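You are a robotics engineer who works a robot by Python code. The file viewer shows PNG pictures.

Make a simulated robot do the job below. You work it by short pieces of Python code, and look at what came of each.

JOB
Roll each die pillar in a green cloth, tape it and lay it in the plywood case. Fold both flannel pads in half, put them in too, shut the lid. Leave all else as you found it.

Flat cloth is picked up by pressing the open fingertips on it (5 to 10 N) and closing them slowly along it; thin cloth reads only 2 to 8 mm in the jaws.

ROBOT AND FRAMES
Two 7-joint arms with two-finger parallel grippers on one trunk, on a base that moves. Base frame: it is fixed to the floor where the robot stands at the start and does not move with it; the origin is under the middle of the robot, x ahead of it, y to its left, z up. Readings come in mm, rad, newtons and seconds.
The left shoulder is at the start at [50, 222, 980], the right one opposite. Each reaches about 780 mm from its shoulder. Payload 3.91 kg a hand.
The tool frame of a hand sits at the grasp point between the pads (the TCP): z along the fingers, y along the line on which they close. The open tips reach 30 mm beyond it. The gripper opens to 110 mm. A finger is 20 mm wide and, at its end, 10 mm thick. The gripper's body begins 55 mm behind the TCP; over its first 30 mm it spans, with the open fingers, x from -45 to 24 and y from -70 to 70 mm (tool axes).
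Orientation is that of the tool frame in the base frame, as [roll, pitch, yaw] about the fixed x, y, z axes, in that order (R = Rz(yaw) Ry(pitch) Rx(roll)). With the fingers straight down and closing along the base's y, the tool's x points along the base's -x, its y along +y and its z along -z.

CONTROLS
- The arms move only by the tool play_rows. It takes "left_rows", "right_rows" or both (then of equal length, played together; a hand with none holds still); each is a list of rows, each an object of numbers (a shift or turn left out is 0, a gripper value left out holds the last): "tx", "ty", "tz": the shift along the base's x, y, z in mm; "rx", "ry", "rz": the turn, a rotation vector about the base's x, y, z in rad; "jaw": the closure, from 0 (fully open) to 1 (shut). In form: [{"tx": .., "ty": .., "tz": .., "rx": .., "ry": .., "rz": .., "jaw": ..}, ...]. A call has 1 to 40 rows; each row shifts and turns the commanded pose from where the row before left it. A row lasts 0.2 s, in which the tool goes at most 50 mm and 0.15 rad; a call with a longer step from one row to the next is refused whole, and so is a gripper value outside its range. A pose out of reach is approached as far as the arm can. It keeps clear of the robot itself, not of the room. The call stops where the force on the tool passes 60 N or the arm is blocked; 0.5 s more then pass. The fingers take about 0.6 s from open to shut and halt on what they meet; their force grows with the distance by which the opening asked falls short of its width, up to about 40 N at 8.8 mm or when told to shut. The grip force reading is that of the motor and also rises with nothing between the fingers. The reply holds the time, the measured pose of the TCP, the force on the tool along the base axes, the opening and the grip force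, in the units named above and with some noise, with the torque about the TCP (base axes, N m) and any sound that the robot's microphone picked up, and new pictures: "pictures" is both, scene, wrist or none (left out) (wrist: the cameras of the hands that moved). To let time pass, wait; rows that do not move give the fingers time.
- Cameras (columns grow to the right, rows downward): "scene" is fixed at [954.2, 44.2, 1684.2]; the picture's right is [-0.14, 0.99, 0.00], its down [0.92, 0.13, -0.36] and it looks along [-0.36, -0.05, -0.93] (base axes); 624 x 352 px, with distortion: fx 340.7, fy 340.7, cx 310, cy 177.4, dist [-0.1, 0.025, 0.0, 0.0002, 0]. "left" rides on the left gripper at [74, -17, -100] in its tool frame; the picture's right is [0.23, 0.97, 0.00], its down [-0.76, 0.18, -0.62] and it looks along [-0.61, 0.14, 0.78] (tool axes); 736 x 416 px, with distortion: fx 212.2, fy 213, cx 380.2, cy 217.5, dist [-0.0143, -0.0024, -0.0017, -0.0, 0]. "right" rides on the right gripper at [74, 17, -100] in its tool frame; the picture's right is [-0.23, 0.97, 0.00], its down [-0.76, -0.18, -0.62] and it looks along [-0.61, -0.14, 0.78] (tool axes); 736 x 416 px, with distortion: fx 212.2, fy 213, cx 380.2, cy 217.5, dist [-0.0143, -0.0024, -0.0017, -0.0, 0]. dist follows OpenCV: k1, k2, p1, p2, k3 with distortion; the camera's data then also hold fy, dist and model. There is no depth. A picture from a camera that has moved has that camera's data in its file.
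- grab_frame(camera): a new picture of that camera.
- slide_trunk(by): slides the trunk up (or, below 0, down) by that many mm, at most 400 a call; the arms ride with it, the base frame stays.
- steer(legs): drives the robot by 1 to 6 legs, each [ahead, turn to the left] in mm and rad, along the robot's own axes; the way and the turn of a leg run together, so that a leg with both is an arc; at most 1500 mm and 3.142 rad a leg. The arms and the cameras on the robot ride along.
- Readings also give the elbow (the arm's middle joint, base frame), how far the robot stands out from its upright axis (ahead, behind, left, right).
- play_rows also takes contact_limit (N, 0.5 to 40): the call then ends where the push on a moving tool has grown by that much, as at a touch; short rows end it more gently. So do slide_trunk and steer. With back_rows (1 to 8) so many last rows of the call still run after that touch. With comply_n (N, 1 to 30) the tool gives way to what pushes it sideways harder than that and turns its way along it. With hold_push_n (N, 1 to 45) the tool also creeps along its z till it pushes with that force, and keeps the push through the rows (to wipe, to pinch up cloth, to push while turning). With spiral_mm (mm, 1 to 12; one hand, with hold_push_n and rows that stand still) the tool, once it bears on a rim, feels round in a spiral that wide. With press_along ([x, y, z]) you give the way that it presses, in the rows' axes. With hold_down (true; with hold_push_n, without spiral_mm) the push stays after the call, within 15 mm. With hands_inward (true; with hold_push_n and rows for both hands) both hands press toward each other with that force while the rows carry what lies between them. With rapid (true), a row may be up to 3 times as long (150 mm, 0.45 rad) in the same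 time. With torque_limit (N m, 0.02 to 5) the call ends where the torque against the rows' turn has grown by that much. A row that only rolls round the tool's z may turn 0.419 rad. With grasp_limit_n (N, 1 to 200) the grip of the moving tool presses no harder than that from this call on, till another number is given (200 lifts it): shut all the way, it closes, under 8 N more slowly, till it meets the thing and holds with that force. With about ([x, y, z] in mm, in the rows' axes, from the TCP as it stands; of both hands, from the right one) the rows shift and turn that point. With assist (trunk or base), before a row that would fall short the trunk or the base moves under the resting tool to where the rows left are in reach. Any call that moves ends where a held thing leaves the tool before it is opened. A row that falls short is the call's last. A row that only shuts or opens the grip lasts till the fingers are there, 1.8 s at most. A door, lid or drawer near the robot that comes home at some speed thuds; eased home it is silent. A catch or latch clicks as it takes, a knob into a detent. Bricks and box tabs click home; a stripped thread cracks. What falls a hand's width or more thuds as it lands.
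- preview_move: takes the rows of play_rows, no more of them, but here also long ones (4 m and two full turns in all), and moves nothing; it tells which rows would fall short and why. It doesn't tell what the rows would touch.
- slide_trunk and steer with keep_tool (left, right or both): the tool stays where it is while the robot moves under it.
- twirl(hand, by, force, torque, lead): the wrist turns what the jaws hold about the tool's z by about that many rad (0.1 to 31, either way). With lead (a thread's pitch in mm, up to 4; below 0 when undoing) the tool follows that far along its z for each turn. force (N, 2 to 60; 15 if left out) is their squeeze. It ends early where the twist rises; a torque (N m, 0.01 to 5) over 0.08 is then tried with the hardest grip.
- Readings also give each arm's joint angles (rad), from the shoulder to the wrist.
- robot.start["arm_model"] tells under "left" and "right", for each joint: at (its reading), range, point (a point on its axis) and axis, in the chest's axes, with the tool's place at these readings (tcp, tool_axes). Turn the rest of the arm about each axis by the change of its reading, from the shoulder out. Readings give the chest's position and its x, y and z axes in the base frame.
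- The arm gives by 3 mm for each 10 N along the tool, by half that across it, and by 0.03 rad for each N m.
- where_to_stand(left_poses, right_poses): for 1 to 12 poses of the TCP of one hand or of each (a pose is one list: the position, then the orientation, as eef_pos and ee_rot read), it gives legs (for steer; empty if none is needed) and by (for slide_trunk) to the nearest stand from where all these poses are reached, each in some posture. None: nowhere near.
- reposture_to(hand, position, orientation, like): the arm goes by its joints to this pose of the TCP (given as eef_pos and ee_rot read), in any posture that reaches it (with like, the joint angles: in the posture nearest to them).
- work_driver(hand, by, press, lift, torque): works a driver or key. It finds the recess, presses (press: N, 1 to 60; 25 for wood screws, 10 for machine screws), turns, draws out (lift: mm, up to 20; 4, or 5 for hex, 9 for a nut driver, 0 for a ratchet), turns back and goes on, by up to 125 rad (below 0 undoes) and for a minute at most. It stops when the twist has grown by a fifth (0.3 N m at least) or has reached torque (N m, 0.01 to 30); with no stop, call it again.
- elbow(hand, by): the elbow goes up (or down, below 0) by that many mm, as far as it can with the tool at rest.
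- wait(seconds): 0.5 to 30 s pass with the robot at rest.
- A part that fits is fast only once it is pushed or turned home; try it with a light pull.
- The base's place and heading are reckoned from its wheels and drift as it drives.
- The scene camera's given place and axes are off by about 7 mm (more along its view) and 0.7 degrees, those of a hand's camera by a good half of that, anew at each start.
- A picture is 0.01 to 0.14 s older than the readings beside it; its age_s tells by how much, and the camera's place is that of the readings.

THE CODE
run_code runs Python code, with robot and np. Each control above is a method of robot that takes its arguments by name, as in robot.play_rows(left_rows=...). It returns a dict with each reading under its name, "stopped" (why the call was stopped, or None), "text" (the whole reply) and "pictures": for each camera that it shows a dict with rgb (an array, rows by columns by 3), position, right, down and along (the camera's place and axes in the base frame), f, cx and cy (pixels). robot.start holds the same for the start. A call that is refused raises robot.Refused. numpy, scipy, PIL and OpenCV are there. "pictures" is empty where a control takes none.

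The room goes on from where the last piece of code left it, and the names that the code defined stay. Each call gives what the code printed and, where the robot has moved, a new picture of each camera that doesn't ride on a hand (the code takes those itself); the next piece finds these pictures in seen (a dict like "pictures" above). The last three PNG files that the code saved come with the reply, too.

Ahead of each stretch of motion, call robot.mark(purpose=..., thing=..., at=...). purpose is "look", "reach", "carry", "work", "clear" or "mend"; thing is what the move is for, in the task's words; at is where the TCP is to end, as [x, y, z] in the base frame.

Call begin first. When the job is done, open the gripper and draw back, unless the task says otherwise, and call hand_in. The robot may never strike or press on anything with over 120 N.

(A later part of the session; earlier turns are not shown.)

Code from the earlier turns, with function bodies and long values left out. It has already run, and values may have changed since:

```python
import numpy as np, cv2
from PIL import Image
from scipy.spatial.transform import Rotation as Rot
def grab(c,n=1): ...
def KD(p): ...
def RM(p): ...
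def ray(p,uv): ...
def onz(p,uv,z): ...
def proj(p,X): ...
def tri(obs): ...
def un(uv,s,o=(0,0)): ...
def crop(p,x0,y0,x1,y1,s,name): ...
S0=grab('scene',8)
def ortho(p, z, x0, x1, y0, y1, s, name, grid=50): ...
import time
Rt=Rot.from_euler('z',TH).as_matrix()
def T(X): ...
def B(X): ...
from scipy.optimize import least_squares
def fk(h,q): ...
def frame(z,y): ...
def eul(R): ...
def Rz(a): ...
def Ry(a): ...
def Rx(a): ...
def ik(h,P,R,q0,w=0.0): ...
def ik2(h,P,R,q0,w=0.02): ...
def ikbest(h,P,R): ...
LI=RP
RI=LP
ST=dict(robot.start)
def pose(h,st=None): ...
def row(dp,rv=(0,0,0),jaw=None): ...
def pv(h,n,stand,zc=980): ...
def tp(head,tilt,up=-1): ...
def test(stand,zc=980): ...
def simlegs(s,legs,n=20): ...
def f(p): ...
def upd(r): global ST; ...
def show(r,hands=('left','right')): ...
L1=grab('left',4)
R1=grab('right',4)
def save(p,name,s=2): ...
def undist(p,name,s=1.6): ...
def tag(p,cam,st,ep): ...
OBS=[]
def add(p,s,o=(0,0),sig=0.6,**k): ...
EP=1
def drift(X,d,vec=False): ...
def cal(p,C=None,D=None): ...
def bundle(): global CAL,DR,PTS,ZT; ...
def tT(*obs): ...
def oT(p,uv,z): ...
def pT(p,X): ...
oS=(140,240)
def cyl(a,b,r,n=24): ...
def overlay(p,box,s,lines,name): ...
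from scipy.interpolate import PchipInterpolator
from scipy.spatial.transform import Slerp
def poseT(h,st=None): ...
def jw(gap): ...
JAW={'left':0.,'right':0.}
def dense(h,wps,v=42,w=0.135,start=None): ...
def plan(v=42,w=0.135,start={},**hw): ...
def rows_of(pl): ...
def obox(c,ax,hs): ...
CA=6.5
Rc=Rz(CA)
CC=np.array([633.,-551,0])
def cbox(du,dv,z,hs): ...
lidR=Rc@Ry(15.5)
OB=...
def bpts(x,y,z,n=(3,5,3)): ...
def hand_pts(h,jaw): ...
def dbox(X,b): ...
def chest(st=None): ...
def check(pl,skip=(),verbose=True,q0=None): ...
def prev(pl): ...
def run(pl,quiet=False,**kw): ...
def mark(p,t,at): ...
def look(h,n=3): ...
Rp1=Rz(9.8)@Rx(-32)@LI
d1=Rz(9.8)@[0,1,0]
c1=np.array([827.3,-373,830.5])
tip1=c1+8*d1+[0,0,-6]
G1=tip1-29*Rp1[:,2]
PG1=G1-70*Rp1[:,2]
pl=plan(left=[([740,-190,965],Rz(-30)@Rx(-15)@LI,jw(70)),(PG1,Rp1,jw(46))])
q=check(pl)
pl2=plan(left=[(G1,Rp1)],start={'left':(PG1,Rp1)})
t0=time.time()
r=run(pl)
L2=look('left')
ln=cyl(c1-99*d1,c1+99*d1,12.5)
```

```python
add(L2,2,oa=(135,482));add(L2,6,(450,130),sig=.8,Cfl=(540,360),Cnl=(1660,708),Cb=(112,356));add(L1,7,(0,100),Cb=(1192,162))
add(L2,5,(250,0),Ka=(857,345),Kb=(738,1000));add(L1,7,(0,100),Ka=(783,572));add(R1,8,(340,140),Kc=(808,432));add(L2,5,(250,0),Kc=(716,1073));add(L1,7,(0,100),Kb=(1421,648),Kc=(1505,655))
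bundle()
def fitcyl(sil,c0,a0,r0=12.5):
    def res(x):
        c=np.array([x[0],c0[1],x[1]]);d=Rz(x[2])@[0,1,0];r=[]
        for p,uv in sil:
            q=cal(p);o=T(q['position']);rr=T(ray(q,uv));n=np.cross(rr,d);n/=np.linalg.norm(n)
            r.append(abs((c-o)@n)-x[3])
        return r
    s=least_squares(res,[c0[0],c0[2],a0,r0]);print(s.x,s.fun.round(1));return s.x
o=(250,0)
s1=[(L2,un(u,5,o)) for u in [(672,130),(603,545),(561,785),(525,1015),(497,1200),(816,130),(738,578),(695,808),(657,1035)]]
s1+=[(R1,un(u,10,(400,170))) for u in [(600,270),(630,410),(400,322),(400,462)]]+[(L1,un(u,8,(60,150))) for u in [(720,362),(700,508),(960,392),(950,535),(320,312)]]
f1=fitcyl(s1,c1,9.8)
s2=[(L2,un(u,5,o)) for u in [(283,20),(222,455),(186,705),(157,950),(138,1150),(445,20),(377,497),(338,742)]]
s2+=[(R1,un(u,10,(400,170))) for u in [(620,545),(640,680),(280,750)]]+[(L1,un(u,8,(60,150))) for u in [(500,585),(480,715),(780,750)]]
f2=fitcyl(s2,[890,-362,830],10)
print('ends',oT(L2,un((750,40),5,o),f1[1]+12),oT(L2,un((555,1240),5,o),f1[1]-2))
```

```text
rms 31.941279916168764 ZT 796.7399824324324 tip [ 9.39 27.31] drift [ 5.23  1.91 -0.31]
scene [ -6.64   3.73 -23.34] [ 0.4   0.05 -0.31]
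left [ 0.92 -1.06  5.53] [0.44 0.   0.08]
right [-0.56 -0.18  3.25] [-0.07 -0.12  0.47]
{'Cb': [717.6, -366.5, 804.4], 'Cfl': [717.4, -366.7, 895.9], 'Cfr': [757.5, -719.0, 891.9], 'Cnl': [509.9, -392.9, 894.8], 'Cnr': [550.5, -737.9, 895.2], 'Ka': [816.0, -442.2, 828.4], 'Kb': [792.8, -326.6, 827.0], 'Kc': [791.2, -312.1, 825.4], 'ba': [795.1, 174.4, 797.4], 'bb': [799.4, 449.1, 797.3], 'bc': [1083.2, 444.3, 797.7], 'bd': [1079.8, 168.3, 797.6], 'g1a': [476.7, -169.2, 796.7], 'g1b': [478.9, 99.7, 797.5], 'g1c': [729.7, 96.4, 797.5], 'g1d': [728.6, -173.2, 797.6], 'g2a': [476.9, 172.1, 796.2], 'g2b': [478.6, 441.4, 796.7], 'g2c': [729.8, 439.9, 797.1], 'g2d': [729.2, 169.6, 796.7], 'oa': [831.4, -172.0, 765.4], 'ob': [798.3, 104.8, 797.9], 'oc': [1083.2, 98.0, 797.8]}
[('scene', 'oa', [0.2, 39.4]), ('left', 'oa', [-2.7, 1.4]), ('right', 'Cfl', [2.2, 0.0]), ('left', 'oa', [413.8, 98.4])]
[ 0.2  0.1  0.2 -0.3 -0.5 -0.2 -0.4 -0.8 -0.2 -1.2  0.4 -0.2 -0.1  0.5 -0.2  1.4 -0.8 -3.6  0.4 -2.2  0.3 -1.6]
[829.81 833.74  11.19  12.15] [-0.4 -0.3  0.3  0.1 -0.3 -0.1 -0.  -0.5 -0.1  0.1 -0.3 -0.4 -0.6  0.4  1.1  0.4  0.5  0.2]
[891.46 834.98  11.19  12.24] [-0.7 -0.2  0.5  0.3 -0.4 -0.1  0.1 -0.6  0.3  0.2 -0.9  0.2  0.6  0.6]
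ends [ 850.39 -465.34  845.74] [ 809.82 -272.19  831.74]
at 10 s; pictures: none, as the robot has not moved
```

```python
OBS=[o if not(o[0] is L2 and o[1]=='oa') else (o[0],'od',o[2],o[3]) for o in OBS]
bundle()
f1=fitcyl(s1,c1,9.8);f2=fitcyl(s2,[890,-362,830],10)
o=(250,0)
print('ends',oT(L2,un((750,40),5,o),f1[1]+12),oT(L2,un((555,1240),5,o),f1[1]-2))
print(oT(S0,un([(889,447),(1482,172),(975,652),(1570,360)],8,oS),f1[1]))
```

```text
rms 0.6303911867440142 ZT 802.8605049021148 tip [ 9.39 27.87] drift [ 9.36  1.34 -0.4 ]
scene [ -6.57   5.15 -13.72] [ 0.18  0.07 -0.28]
left [ 0.45 -1.15  5.42] [ 0.35 -0.07 -0.09]
right [-1.19  0.06  3.66] [-0.35 -0.35  0.33]
{'Cb': [716.9, -367.0, 803.1], 'Cfl': [716.6, -366.9, 895.2], 'Cfr': [754.4, -713.0, 893.1], 'Cnl': [510.3, -392.1, 895.4], 'Cnr': [550.4, -732.8, 896.1], 'Ka': [815.9, -443.9, 826.4], 'Kb': [792.7, -327.1, 825.6], 'Kc': [791.2, -312.2, 824.4], 'ba': [791.0, 167.8, 803.8], 'bb': [795.4, 437.6, 803.4], 'bc': [1074.1, 432.6, 804.0], 'bd': [1071.1, 161.2, 803.7], 'g1a': [477.8, -170.6, 802.9], 'g1b': [480.0, 95.2, 803.1], 'g1c': [726.7, 91.1, 803.2], 'g1d': [725.6, -174.3, 802.6], 'g2a': [478.2, 166.2, 802.2], 'g2b': [479.1, 431.2, 802.9], 'g2c': [727.0, 428.6, 803.3], 'g2d': [726.0, 163.0, 802.7], 'oa': [791.9, -167.1, 804.8], 'ob': [794.1, 99.3, 803.8], 'oc': [1074.5, 91.9, 803.8], 'od': [1072.2, -178.4, 803.9]}
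[]
[ 0.6  0.4  0.7 -0.1 -0.5 -0.3 -0.3 -0.9 -0.2 -1.   0.4  0.  -0.3  0.6 -0.4  1.5 -0.4 -3.   1.  -1.1 -0.5 -1. ]
[829.76 831.73  10.99  12.25] [-0.3 -0.2  0.3  0.  -0.3 -0.1  0.  -0.4 -0.  -0.  -0.3 -0.5 -0.6  0.4  1.   0.4  0.4  0.3]
[892.33 832.18  11.01  12.36] [-0.5 -0.1  0.5  0.3 -0.5 -0.1  0.2 -0.5  0.2  0.3 -1.   0.2  0.5  0.5]
ends [ 850.55 -467.62  843.73] [ 810.02 -272.02  829.73]
[[ 844.96 -470.16  831.73]
 [ 811.08 -273.75  831.73]
 [ 909.09 -457.66  831.73]
 [ 872.93 -263.2   831.73]]
at 10 s; pictures: none, as the robot has not moved
```

```python
Rp1=Rz(10.7)@Rx(-32)@LI
d1=Rz(10.7)@[0,1,0];c1=np.array([829.6,-372,831.7])
tip1=c1+3*d1+[0,0,-6];G1=tip1-29*Rp1[:,2]
pl=plan(v=25,left=[(G1,Rp1)]);check(pl)
r=run(pl)
def grip(h,jaw,n=1,**kw):
    hs=[h] if isinstance(h,str) else h
    r=upd(robot.play_rows(**{x+'_rows':[dict(jaw=float(jaw))]*n for x in hs},**kw))
    for x in hs: JAW[x]=float(jaw)
    show(r,hs);return r
if not r['stopped']: r=grip('left',1.0)
L3=look('left');save(L3,'a.png')
```

```text
left rows 4 ikerr 0.0 q [ 1.78  0.   -1.87  0.95 -0.86  1.02 -0.73] elbow [ 589.  -68. 1037.] {('lid', 'hand'): (17, 3), ('back', 'hand'): (40, 4), ('wl', 'hand'): (40, 4), ('table', 'hand'): (18, 4)}
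stopped: None t 11.5
left T [ 825.5 -353.6  850.2] z [ 0.1  -0.52 -0.85] y [-0.98 -0.18 -0.01] F [0.  0.9 1.2] gap 45.1 gf 0.1 q [1.78, 0.009, -1.862, 0.953, -0.869, 1.018, -0.735] el [ 589.  -66. 1036.]
  err [-0.7  0.4 -0.1] 0.41
stopped: None t 12.2
left T [ 825.6 -353.7  849.9] z [ 0.1  -0.52 -0.85] y [-0.98 -0.19 -0.01] F [0.4 1.4 2. ] gap 24.8 gf 39.8 q [1.78, 0.009, -1.864, 0.958, -0.871, 1.012, -0.724] el [ 589.  -66. 1036.]
at 12 s; pictures: scene, a.png
```

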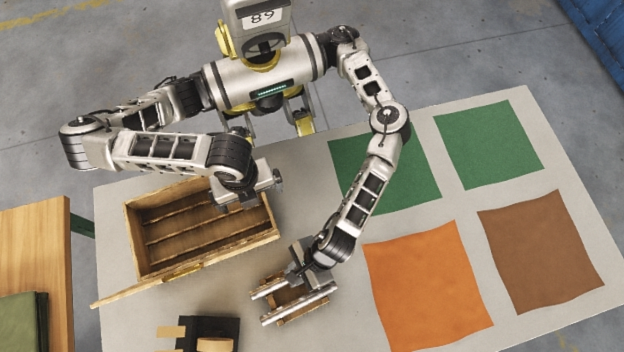

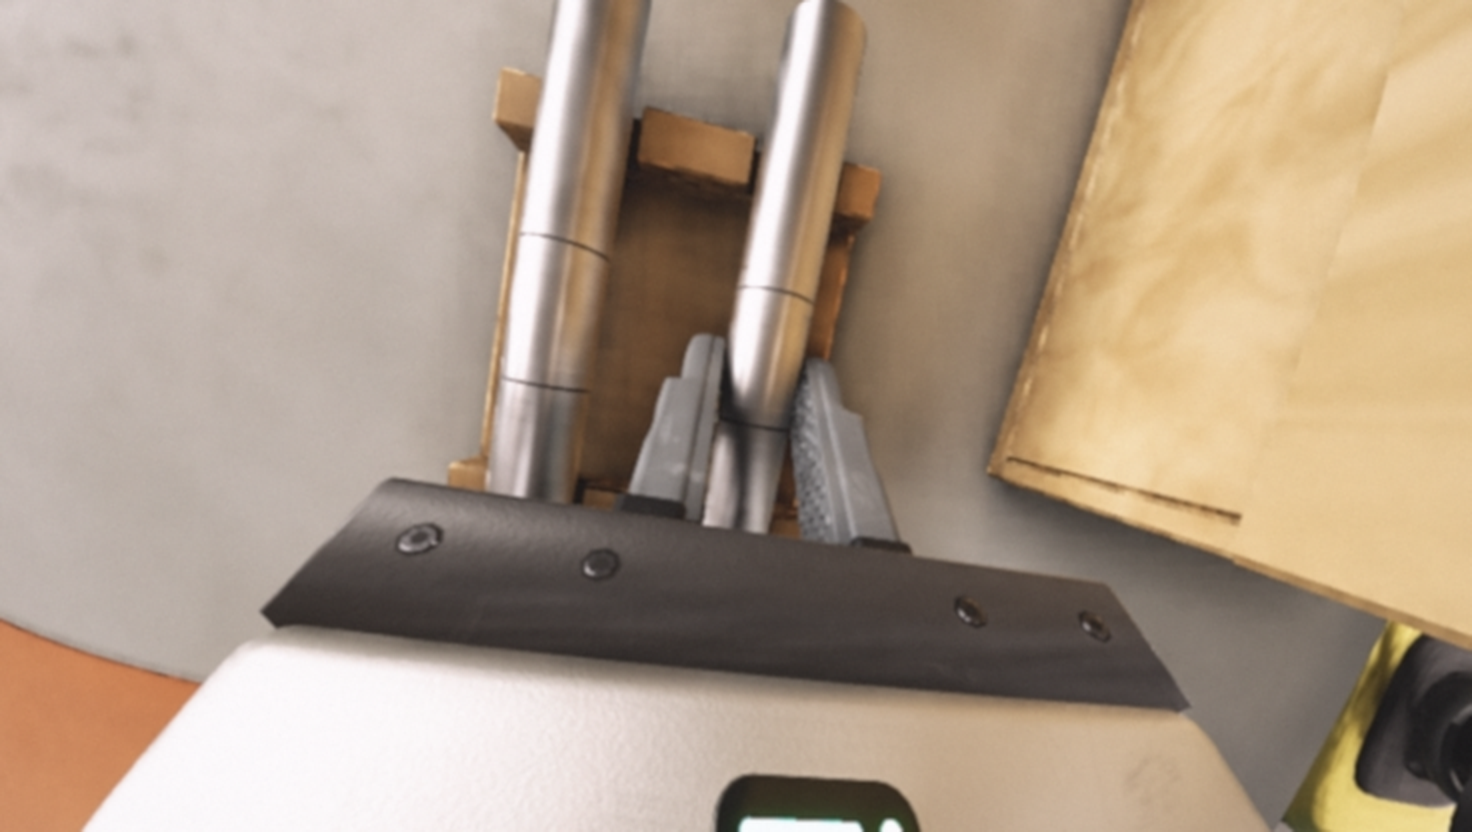

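```python
P,R=poseT('left');rel1=R.T@(c1-P)
Rpl=Rz(-11.2)@R
PL1=np.array([561,-38.5,816])-Rpl@rel1
print(PL1)
pl=plan(v=38,left=[(P+[0,8,32],R,None,20),(P+[-12,130,55],Rz(-3)@R),(PL1+[70,-25,50],Rz(-9)@R),(PL1+[0,0,12],Rpl,None,28)])
check(pl);prev(pl)
mark('carry','first die pillar',PL1)
r=run(pl)
L4=look('left');P,R=poseT('left');c=P+R@rel1
overlay(L4,(0,0,736,416),2,cyl(c-99*(Rz(-.5)@[0,1,0]),c+99*(Rz(-.5)@[0,1,0]),12.4)+[[T(PTS[k]) for k in ('g1a','g1b','g1c','g1d','g1a')]],'a.png')
```

```text
[560.59 -19.79 834.2 ]
left rows 16 ikerr 0.0 q [ 2.    1.49 -1.92  2.16 -1.01  1.33 -1.08] elbow [305. 214. 992.] {('lid', 'hand'): (14, 2), ('back', 'hand'): (38, 0), ('wl', 'hand'): (39, 0), ('table', 'hand'): (13, 16)}
every row is in reach
stopped: None t 15.8
left T [560.9 -19.2 846.1] z [ 0.   -0.53 -0.85] y [-1.    0.01 -0.01] F [ 1.6  0.5 -5.7] gap 24.8 gf 39.8 q [1.991, 1.487, -1.906, 2.155, -1.012, 1.333, -1.077] el [304. 213. 991.]
  err [ 0.3  0.6 -0.1] 0.12
at 16 s; pictures: scene, a.png
```

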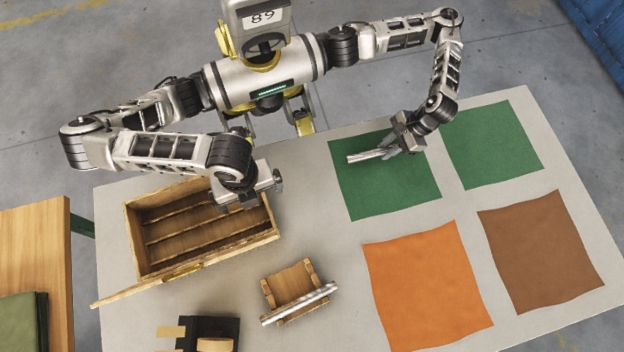

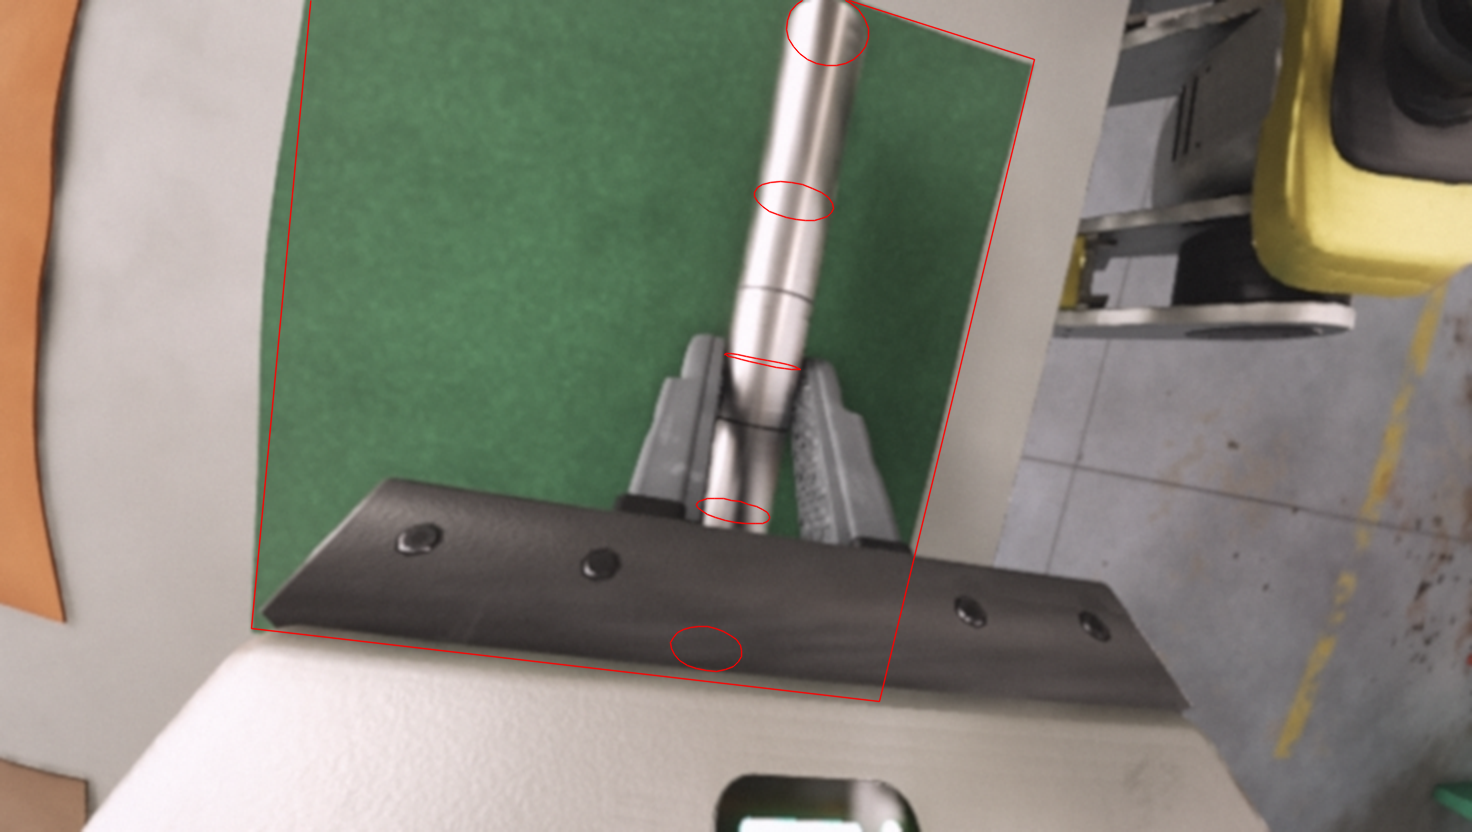

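```python
def steps(h,dps,**kw):
    r=upd(robot.play_rows(**{h+'_rows':[row(B(d)) for d in dps]},**kw));show(r,[h]);return r
r=steps('left',[[0,0,-4]]*2+[[0,0,-1.5]]*6,contact_limit=6)
```

```text
stopped: stopped in row 8 (left hand): the force on the tool changed by as much as was asked; the commanded pose now lies on the row's line, as far along as the tool got t 18.2
left T [561.5 -19.4 832.3] z [ 0.   -0.53 -0.85] y [-1.    0.   -0.01] F [-0.1  0.5 -4.7] gap 24.8 gf 39.7 q [1.955, 1.489, -1.92, 2.157, -1.037, 1.299, -1.096] el [305. 214. 989.]
at 18 s; pictures: scene
```

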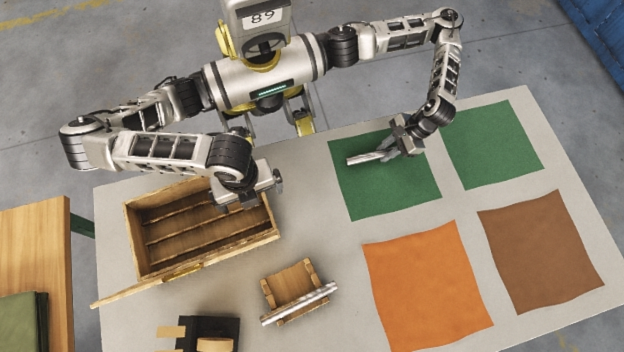

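```python
mark('clear','first die pillar',PL1+[0,20,45])
r=grip('left',jw(32))
P,R=poseT('left')
pl=plan(left=[(P+[0,10,32],R,None,25),([515,45,885],Rx(-10)@LI),([496,64,848],LI,jw(30),25)],
        right=[([580,-270,985],Rz(45)@RI,jw(60)),([505,-160,900],Rz(8)@RI,jw(30)),([496,-141,848],RI,None,25)])
check(pl);prev(pl)
L5=look('left');save(L5,'a.png')
```

```text
stopped: None t 18.8
left T [560.6 -19.2 832.5] z [ 0.   -0.53 -0.85] y [-1.    0.01 -0.01] F [-0.7  0.4  1.4] gap 31.8 gf 0.0 q [1.953, 1.492, -1.918, 2.159, -1.037, 1.3, -1.098] el [303. 214. 989.]
left rows 15 ikerr 0.0 q [ 2.08  1.66 -1.81  2.38 -1.4   1.79 -0.95] elbow [257. 211. 971.] {('table', 'hand'): (0, 0)}
right rows 15 ikerr 0.0 q [ 2.48 -0.35 -1.95  1.7  -0.61  0.96  0.09] elbow [ 507. -386. 1190.] {('table', 'hand'): (16, 15)}
every row is in reach
at 19 s; pictures: scene, a.png
```

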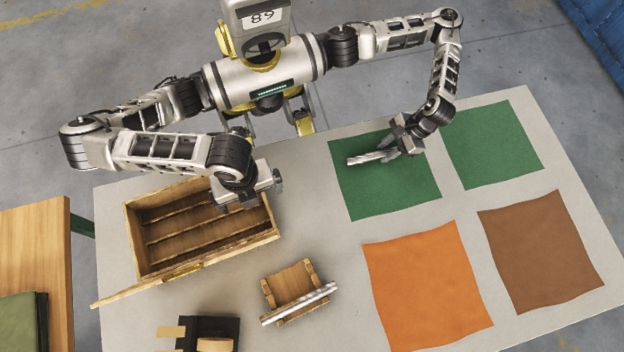

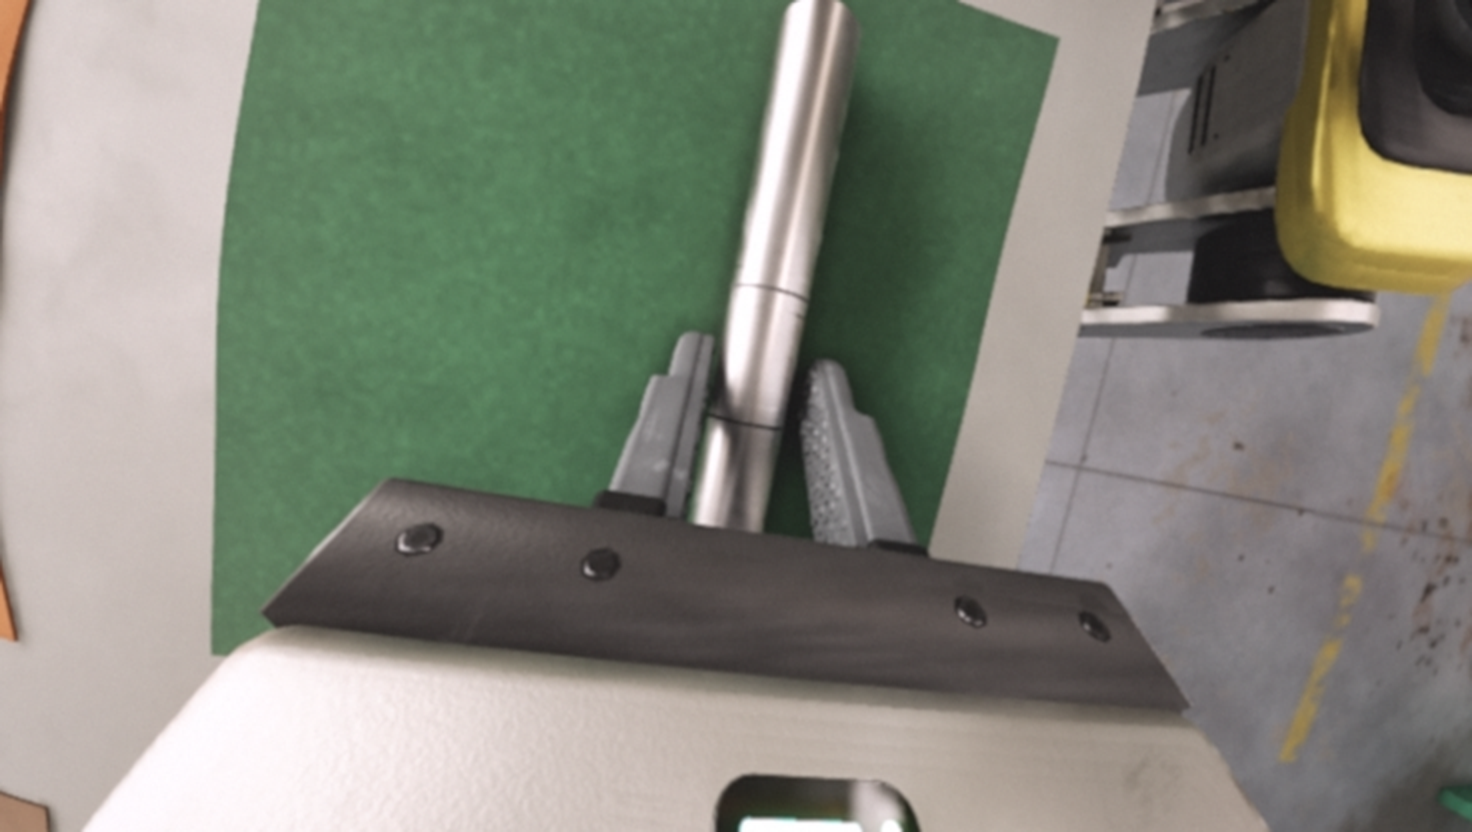

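```python
from scipy.spatial import cKDTree
def hh(pl):
    m=[]
    n=len(next(iter(pl.values()))[0])
    for i in range(n):
        X={}
        for h in ('left','right'):
            if h in pl: P,R,J=pl[h][0][i],pl[h][1][i],pl[h][2][i]
            else: (P,R),J=poseT(h),JAW[h]
            X[h]=hand_pts(h,J)@R.T+P
        m.append(cKDTree(X['left']).query(X['right'])[0].min())
    print('hand-hand',np.round(m))
hh(pl)
P,R=poseT('left')
plx=plan(left=[(P+[0,10,32],R,None,25),([515,45,885],Rx(-10)@LI),([496,64,830],LI,jw(30),25),([550,64,875],LI),([620,64,840],LI)],
        right=[([580,-270,985],Rz(45)@RI,jw(60)),([505,-160,900],Rz(8)@RI,jw(30)),([496,-141,830],RI,None,25),([550,-141,875],RI),([620,-141,840],RI)])
check(plx);prev(plx)
mark('reach','near edge of the first green cloth',[496,-141,830])
r=run(pl)
L6=look('left');R6=look('right');save(L6,'a.png');save(R6,'b.png')
```

```text
hand-hand [295. 287. 273. 256. 236. 215. 197. 170. 142. 112.  81.  56.  40.  32.  23.  21.]
left rows 19 ikerr 0.0 q [ 1.97  1.26 -1.86  1.96 -1.43  1.61 -1.  ] elbow [ 367.  203. 1017.] {('table', 'hand'): (-2, 12)}
right rows 19 ikerr 0.0 q [ 2.2  -0.26 -2.07  1.4  -0.77  1.14 -0.14] elbow [ 570. -404. 1138.] {('table', 'hand'): (-2, 15)}
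every row is in reach
stopped: None t 23.2
left T [496.5  64.1 848.4] z [ 0. -0. -1.] y [-1.    0.01 -0.  ] F [ 0.3 -1.3  2.1] gap 31.8 gf 0.1 q [2.053, 1.663, -1.777, 2.377, -1.398, 1.789, -0.955] el [257. 211. 972.]
right T [ 495.9 -140.6  848.4] z [-0.  0. -1.] y [ 1. -0. -0.] F [-0.6  0.4  0.2] gap 31.1 gf 0.1 q [1.963, -0.237, -1.632, 1.702, -1.206, 1.375, 0.44] el [ 600. -406. 1087.]
  err [0.5 0.1 0.4] 0.34
  err [-0.1  0.4  0.4] 0.09
at 23 s; pictures: scene, a.png, b.png
```

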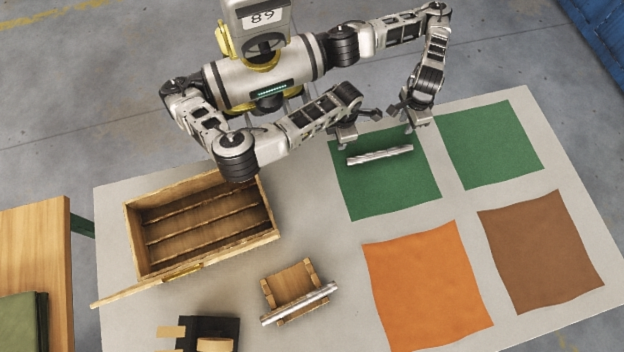

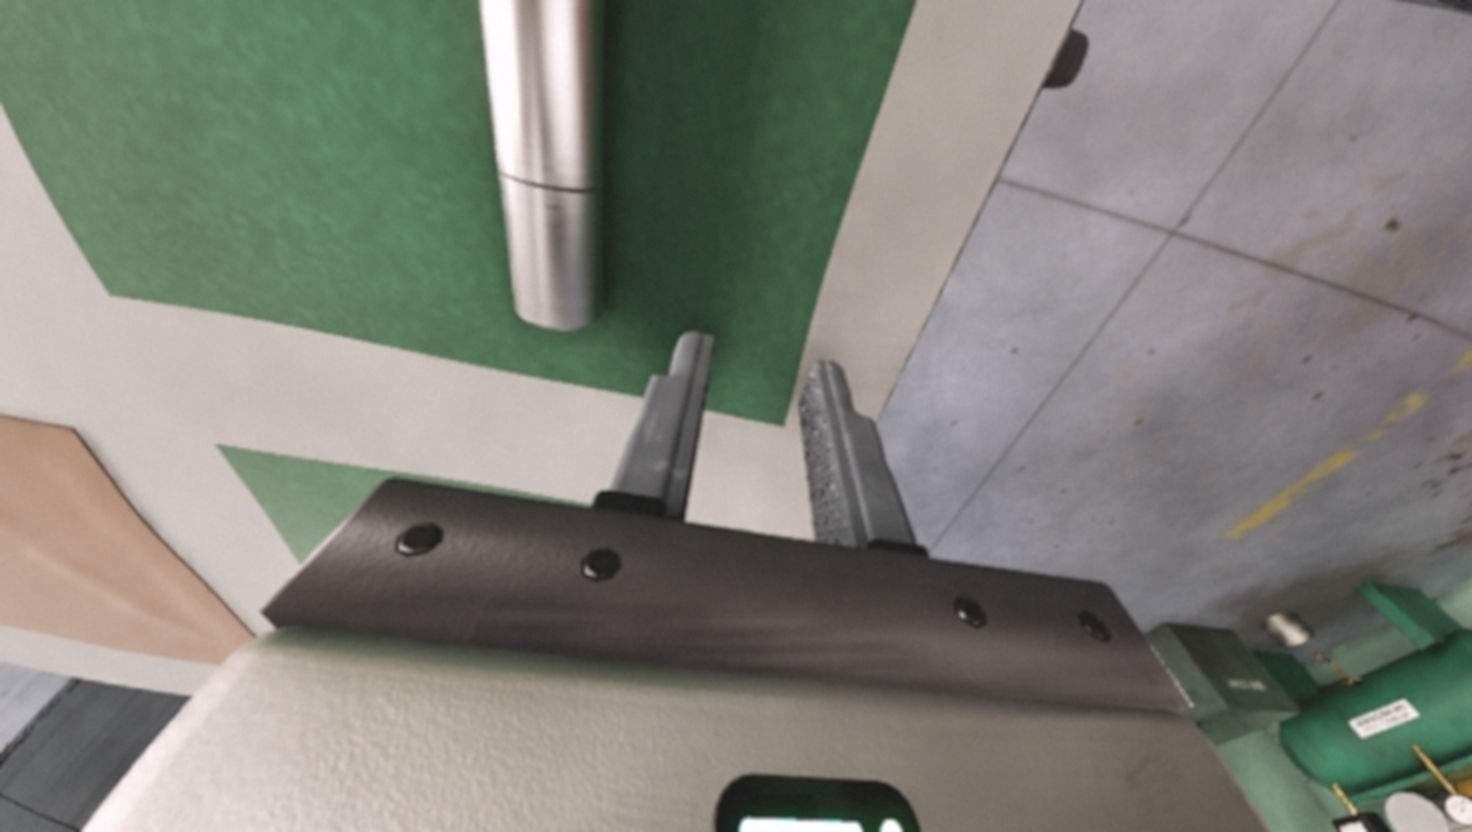

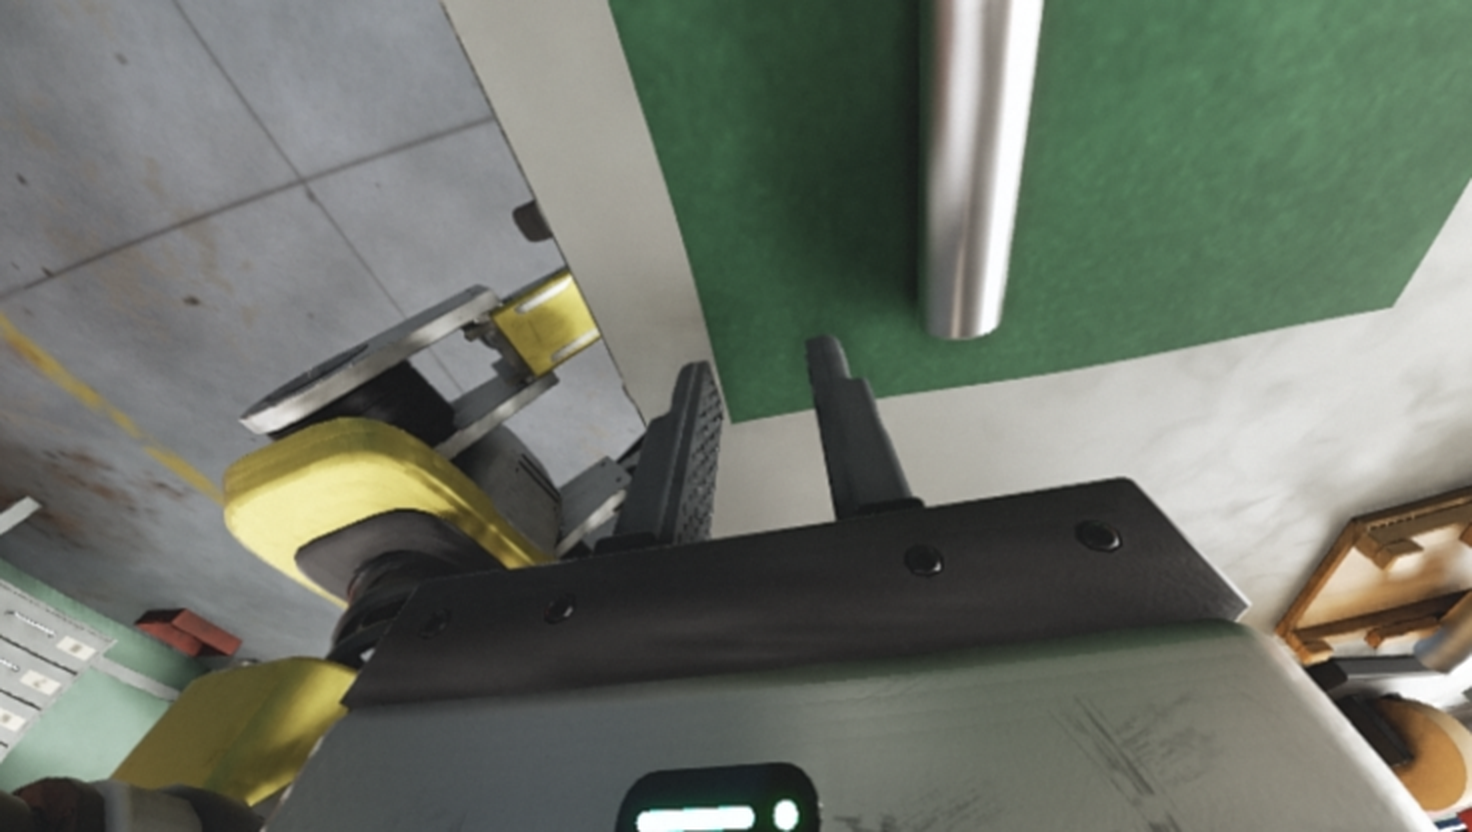

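```python
add(L6,2,g1b=(784,426),g1c=(110,294),g2d=(215,444),ba=(75,428));add(R6,2,g1a=(733,423),g1d=(1393,306));add(L5,2,g1a=(1059,38),g1c=(212,654))
bundle()
print(oT(L6,un([(800,362),(825,265),(870,135)],2),ZT));print(oT(R6,un([(715,362),(690,270),(655,150)],2),ZT))
crop(R6,620,220,736,416,8,'a.png')
```

```text
rms 0.6545686835599059 ZT 800.4961021839696 tip [ 9.42 27.86] drift [ 7.16  1.55 -0.4 ]
scene [ -5.84   5.87 -18.1 ] [ 0.16  0.13 -0.26]
left [ 0.39 -0.86  5.3 ] [ 0.23 -0.1  -0.04]
right [-1.14 -0.06  3.51] [-0.31 -0.3   0.39]
{'Cb': [716.9, -367.3, 803.0], 'Cfl': [716.7, -367.0, 895.3], 'Cfr': [755.8, -716.0, 891.8], 'Cnl': [509.3, -392.7, 895.0], 'Cnr': [550.1, -736.2, 894.6], 'Ka': [816.1, -444.3, 826.2], 'Kb': [792.7, -327.2, 825.4], 'Kc': [791.2, -312.4, 824.2], 'ba': [791.7, 170.9, 800.7], 'bb': [796.0, 442.1, 800.9], 'bc': [1076.6, 437.0, 801.5], 'bd': [1073.7, 164.0, 801.2], 'g1a': [476.6, -170.9, 800.9], 'g1b': [478.5, 97.1, 801.1], 'g1c': [727.6, 94.0, 800.9], 'g1d': [726.3, -173.5, 799.9], 'g2a': [476.8, 168.8, 799.9], 'g2b': [477.7, 435.4, 800.5], 'g2c': [727.2, 433.0, 800.9], 'g2d': [726.8, 164.9, 800.8], 'oa': [793.2, -166.9, 802.6], 'ob': [795.0, 101.5, 801.4], 'oc': [1077.2, 94.4, 801.3], 'od': [1074.5, -176.8, 801.5]}
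[]
[ 0.8  0.4  0.7 -0.  -0.5 -0.2 -0.4 -0.8 -0.  -1.   0.5  0.  -0.2  0.6 -0.3  1.6 -0.5 -3.2  0.8 -1.4  0.  -1.2]
[[479.97  66.78 800.5 ]
 [481.92  30.54 800.5 ]
 [480.69  -5.81 800.5 ]]
[[ 477.29 -141.9   800.5 ]
 [ 478.85 -107.13  800.5 ]
 [ 479.68  -73.02  800.5 ]]
at 23 s; pictures: a.png
```

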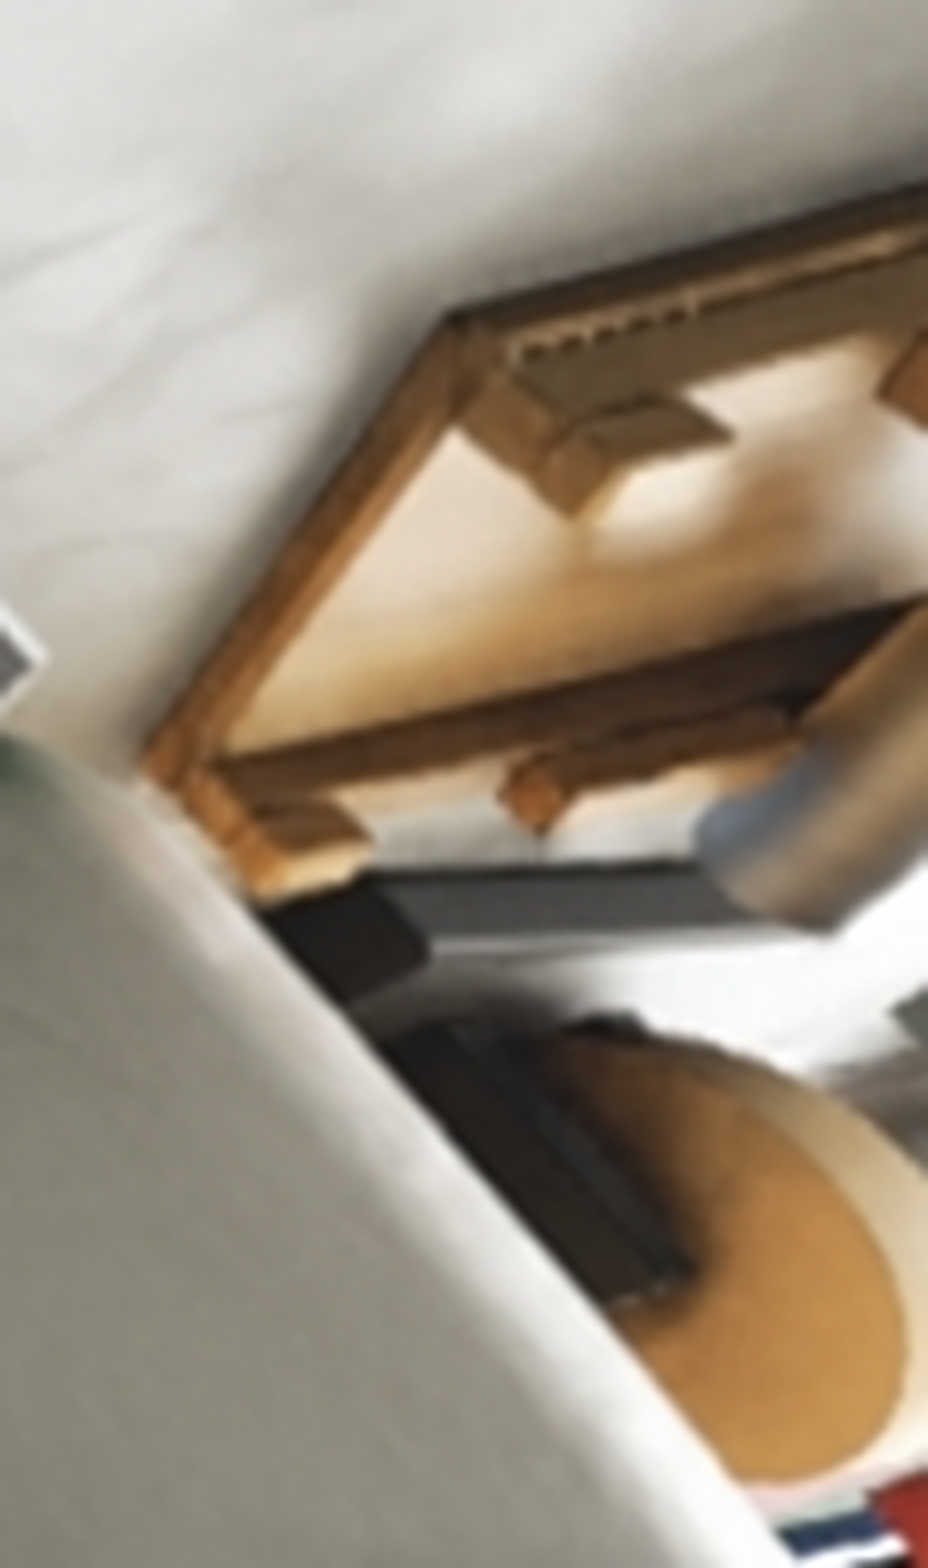

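```python
pl=plan(v=12,left=[([501,64,832],LI)],right=[([498,-141,832],RI)])
r=run(pl)
r=upd(robot.play_rows(left_rows=[{'tz':0.}]*3,right_rows=[{'tz':0.}]*3,hold_push_n=7));print(r['text']);show(r)
```

```text
stopped: None t 24.4
left T [500.8  63.9 831.4] z [-0.01 -0.   -1.  ] y [-1.   -0.    0.01] F [ 0.4 -0.3  1.1] gap 31.8 gf 0.1 q [2.007, 1.653, -1.812, 2.372, -1.449, 1.738, -0.949] el [259. 212. 973.]
right T [ 497.6 -141.1  831.9] z [-0.  0. -1.] y [ 1.  0. -0.] F [-0.9  1.4  1.4] gap 30.1 gf 0.2 q [1.937, -0.243, -1.669, 1.712, -1.236, 1.344, 0.443] el [ 602. -404. 1080.]
  err [-0.2 -0.1 -0.6] 0.53
  err [-0.4 -0.1 -0.1] 0.18
time: 25.4
left_eef_pos: [438.1, 251.3, 830.9]
left_ee_rot: [3.14, 0.002, -1.171]
left_force: [0.4, -0.1, 5.9]
left_mean force: [0.25, -0.05, 4.62]
left_moment: [0.1, 0.04, 0.09]
left_finger_gap: 28.7
left_gripper_force: 0.9
left_joint angles: [2.004, 1.656, -1.81, 2.377, -1.456, 1.731, -0.949]
left_elbow: [157.1, 295.0, 973.0]
right_eef_pos: [513.8, 61.0, 831.7]
right_ee_rot: [-3.14, -0.004, 1.965]
right_force: [-1.3, 0.4, 8.2]
right_mean force: [-1.65, 0.58, 6.13]
right_moment: [-0.04, -0.28, 0.05]
right_finger_gap: 30.1
right_gripper_force: 0.0
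right_joint angles: [1.937, -0.241, -1.669, 1.712, -1.237, 1.342, 0.443]
right_elbow: [712.0, -142.0, 1080.0]
left joints allow a turn about the tool's z of: [1.92, -3.84]
right joints allow a turn about the tool's z of: [2.793, -3.491]
trunk travel left (down, up): [-222.0, 261.0]
robot x, y, heading: [367.1, -181.0, 0.509]
stands out: [380.0, 290.0, 580.0, 290.0]
chest position: [371.3, -182.3, 979.7]
chest axes: [[0.8719, 0.4897, 0.0005], [-0.4897, 0.8719, 0.0005], [-0.0002, -0.0007, 1.0]]
stopped: None t 25.4
left T [501.   63.6 830.9] z [-0.  0. -1.] y [-1.   -0.01  0.  ] F [ 0.3 -0.2  5.9] gap 28.7 gf 0.9 q [2.004, 1.656, -1.81, 2.377, -1.456, 1.731, -0.949] el [258. 212. 973.]
right T [ 497.8 -141.1  831.7] z [-0.  0. -1.] y [ 1. -0. -0.] F [-1.   0.9  8.2] gap 30.1 gf 0.0 q [1.937, -0.241, -1.669, 1.712, -1.237, 1.342, 0.443] el [ 603. -405. 1080.]
at 25 s; pictures: scene
```

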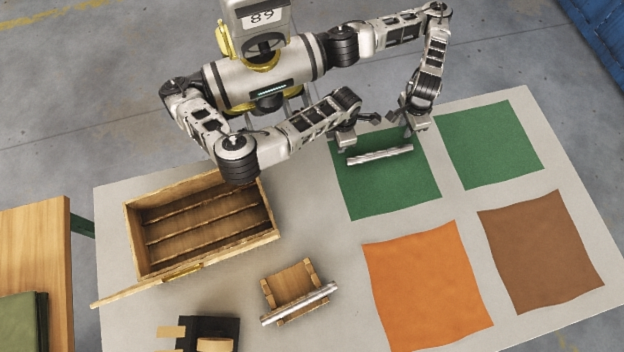

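```python
mark('work','near edge of the first green cloth',[511,-141,832])
def pinch(hs,shift,n=8,f=7,extra=2,**kw):
    rs={}
    for h in hs:
        j0=jw(ST[h+'_finger_gap']);s=np.array(shift[h] if isinstance(shift,dict) else shift,float)
        rs[h+'_rows']=[row(B(s/n),jaw=j0+(1-j0)*(i+1)/n) for i in range(n)]+[{'jaw':1.0}]*extra
        JAW[h]=1.0
    r=upd(robot.play_rows(**rs,hold_push_n=f,**kw));show(r,hs);return r
r=pinch(['left','right'],[13,0,0])
def two(name='a.png',box=(200,40,560,280),s=3):
    global LL,RR
    LL=look('left');RR=look('right');x0,y0,x1,y1=box
    im=np.hstack([LL['rgb'][y0:y1,x0:x1],RR['rgb'][y0:y1,x0:x1]]);im=Image.fromarray(im)
    im.resize((int(im.width*s),int(im.height*s)),Image.LANCZOS).save(name)
def scn(name='b.png',box=(290,80,480,250),s=7):
    global SS
    SS=look('scene',5);crop(SS,*box,s,name)
two(s=2.6);scn()
```

```text
stopped: None t 27.6
left T [513.1  63.6 830.8] z [ 0.  0. -1.] y [-1.   -0.01 -0.  ] F [-2.4 -1.   6.9] gap 5.9 gf 25.2 q [1.99, 1.613, -1.812, 2.339, -1.459, 1.71, -0.946] el [271. 213. 978.]
right T [ 509.9 -141.9  831.7] z [ 0.    0.01 -1.  ] y [1. 0. 0.] F [-2.5  0.2  7.1] gap 1.8 gf 10.1 q [1.929, -0.222, -1.677, 1.695, -1.241, 1.346, 0.407] el [ 605. -409. 1078.]
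at 28 s; pictures: scene, a.png, b.png
```

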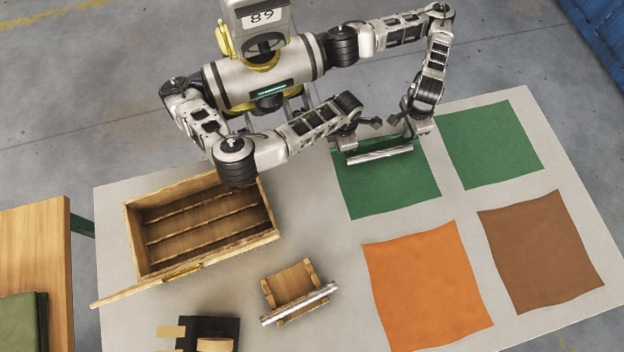

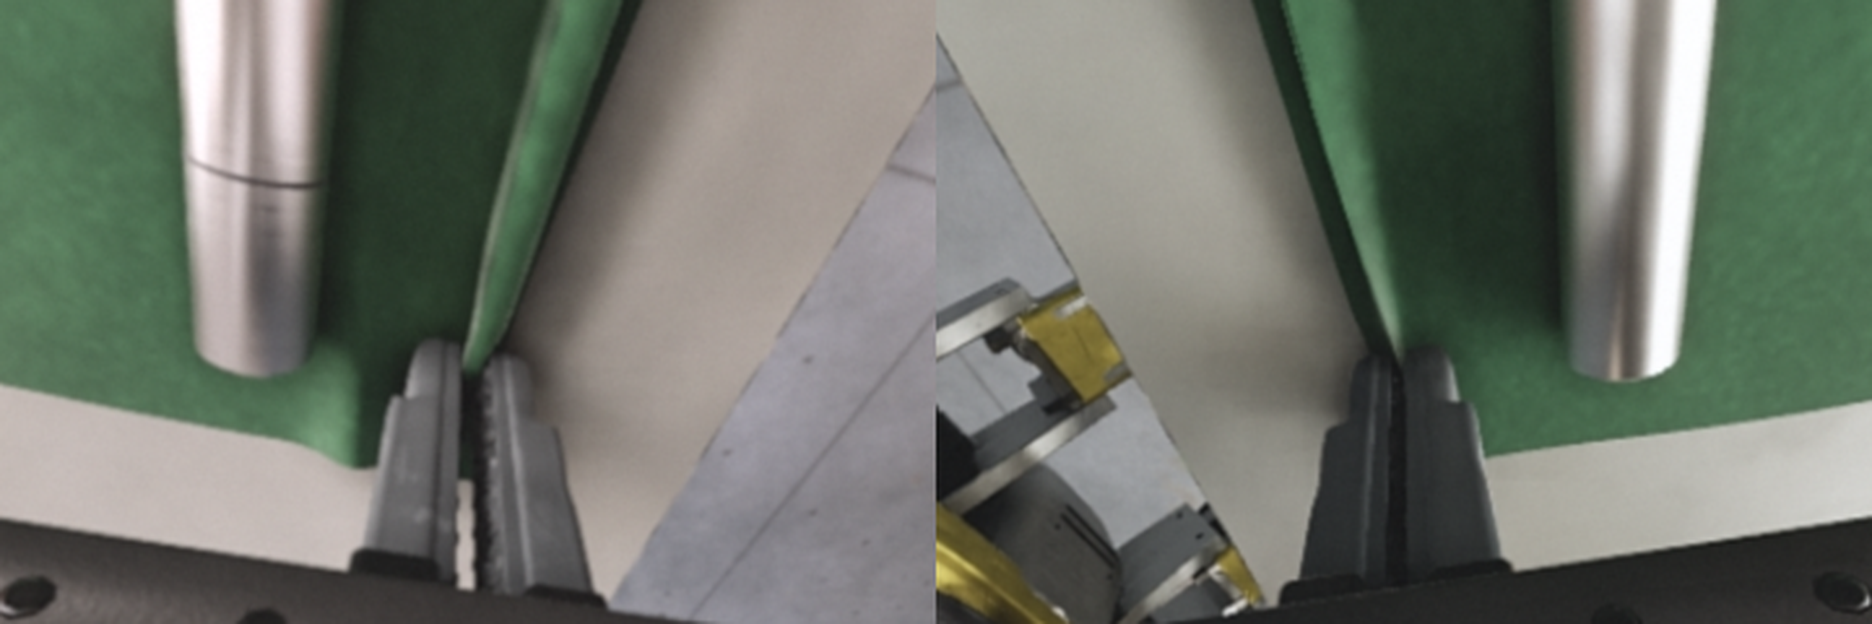

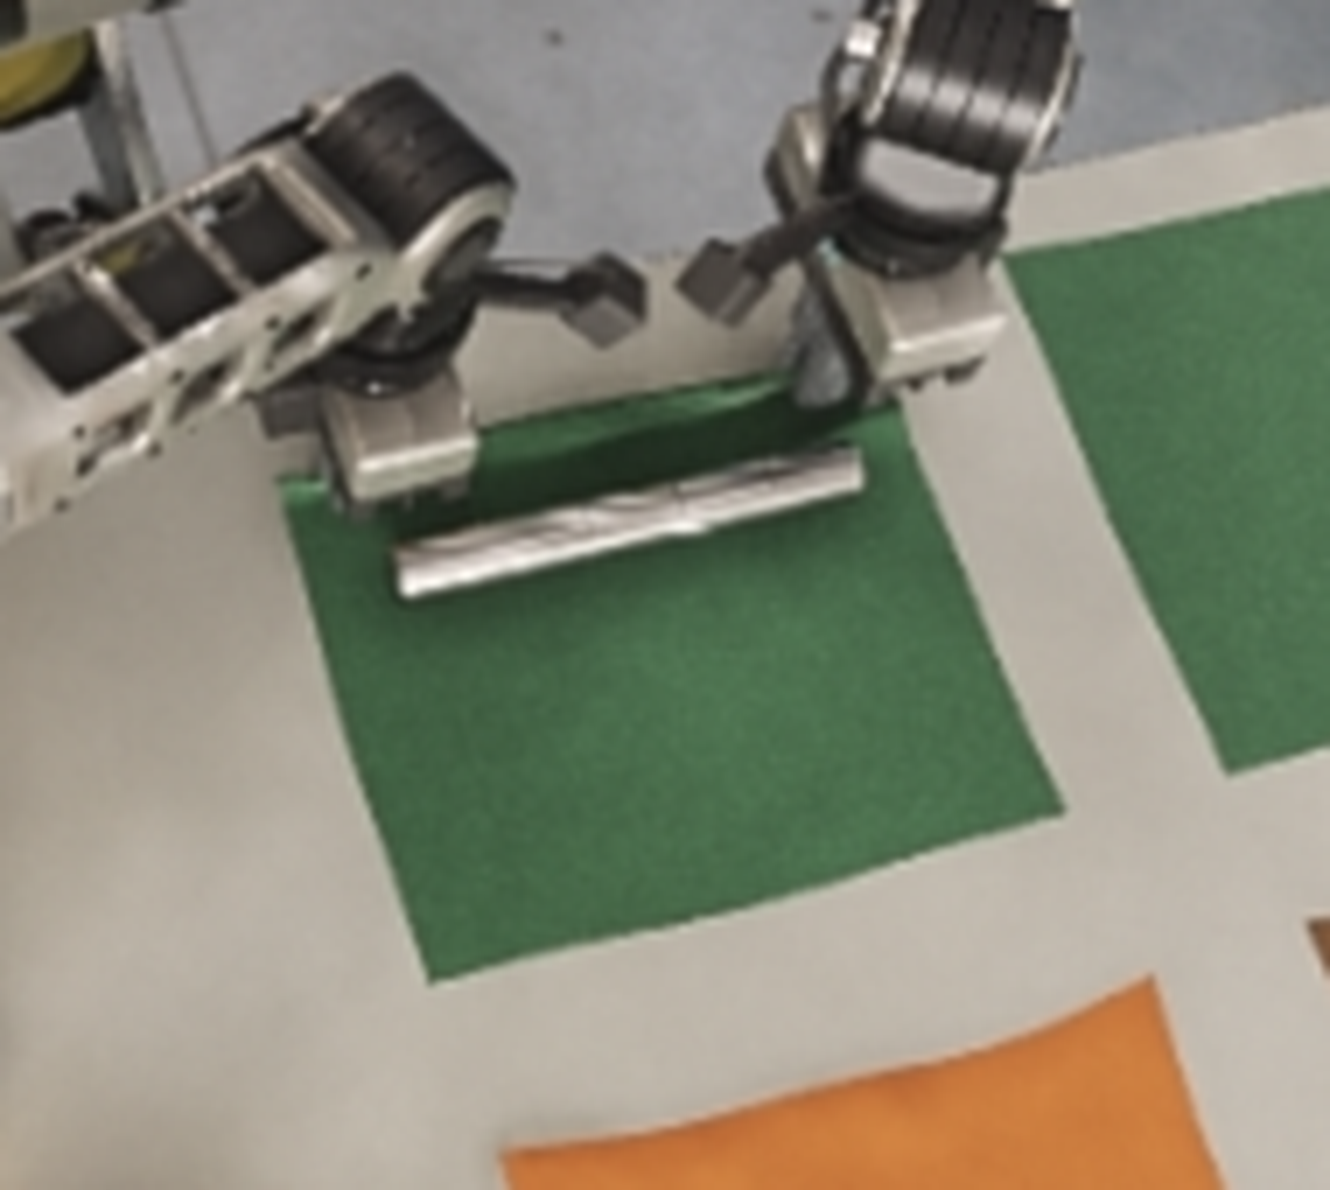

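```python
mark('work','fold the green cloth over the pillar',[600,-141,858])
pts=[(520,845),(533,860),(552,869),(578,867)]
pl=plan(v=11,left=[([u+2,63.6,z],LI) for u,z in pts],right=[([u-1,-141.5,z],RI) for u,z in pts])
r=run(pl)
two(s=2.6);scn()
```

```text
stopped: None t 29.9
left T [580.3  63.4 864.8] z [-0.  0. -1.] y [-1.  0.  0.] F [-0.6 -0.5 -0.2] gap 5.9 gf 24.9 q [1.977, 1.367, -1.749, 2.089, -1.388, 1.724, -0.963] el [ 337.  211. 1008.]
right T [ 578.2 -141.7  864. ] z [-0. -0. -1.] y [ 1.   -0.01 -0.  ] F [-1.2  0.3  0.1] gap 1.8 gf 10.0 q [1.929, -0.161, -1.656, 1.51, -1.204, 1.459, 0.187] el [ 612. -427. 1080.]
  err [ 0.3 -0.2 -2.2] 0.29
  err [ 1.2 -0.2 -3. ] 0.36
at 30 s; pictures: scene, a.png, b.png
```

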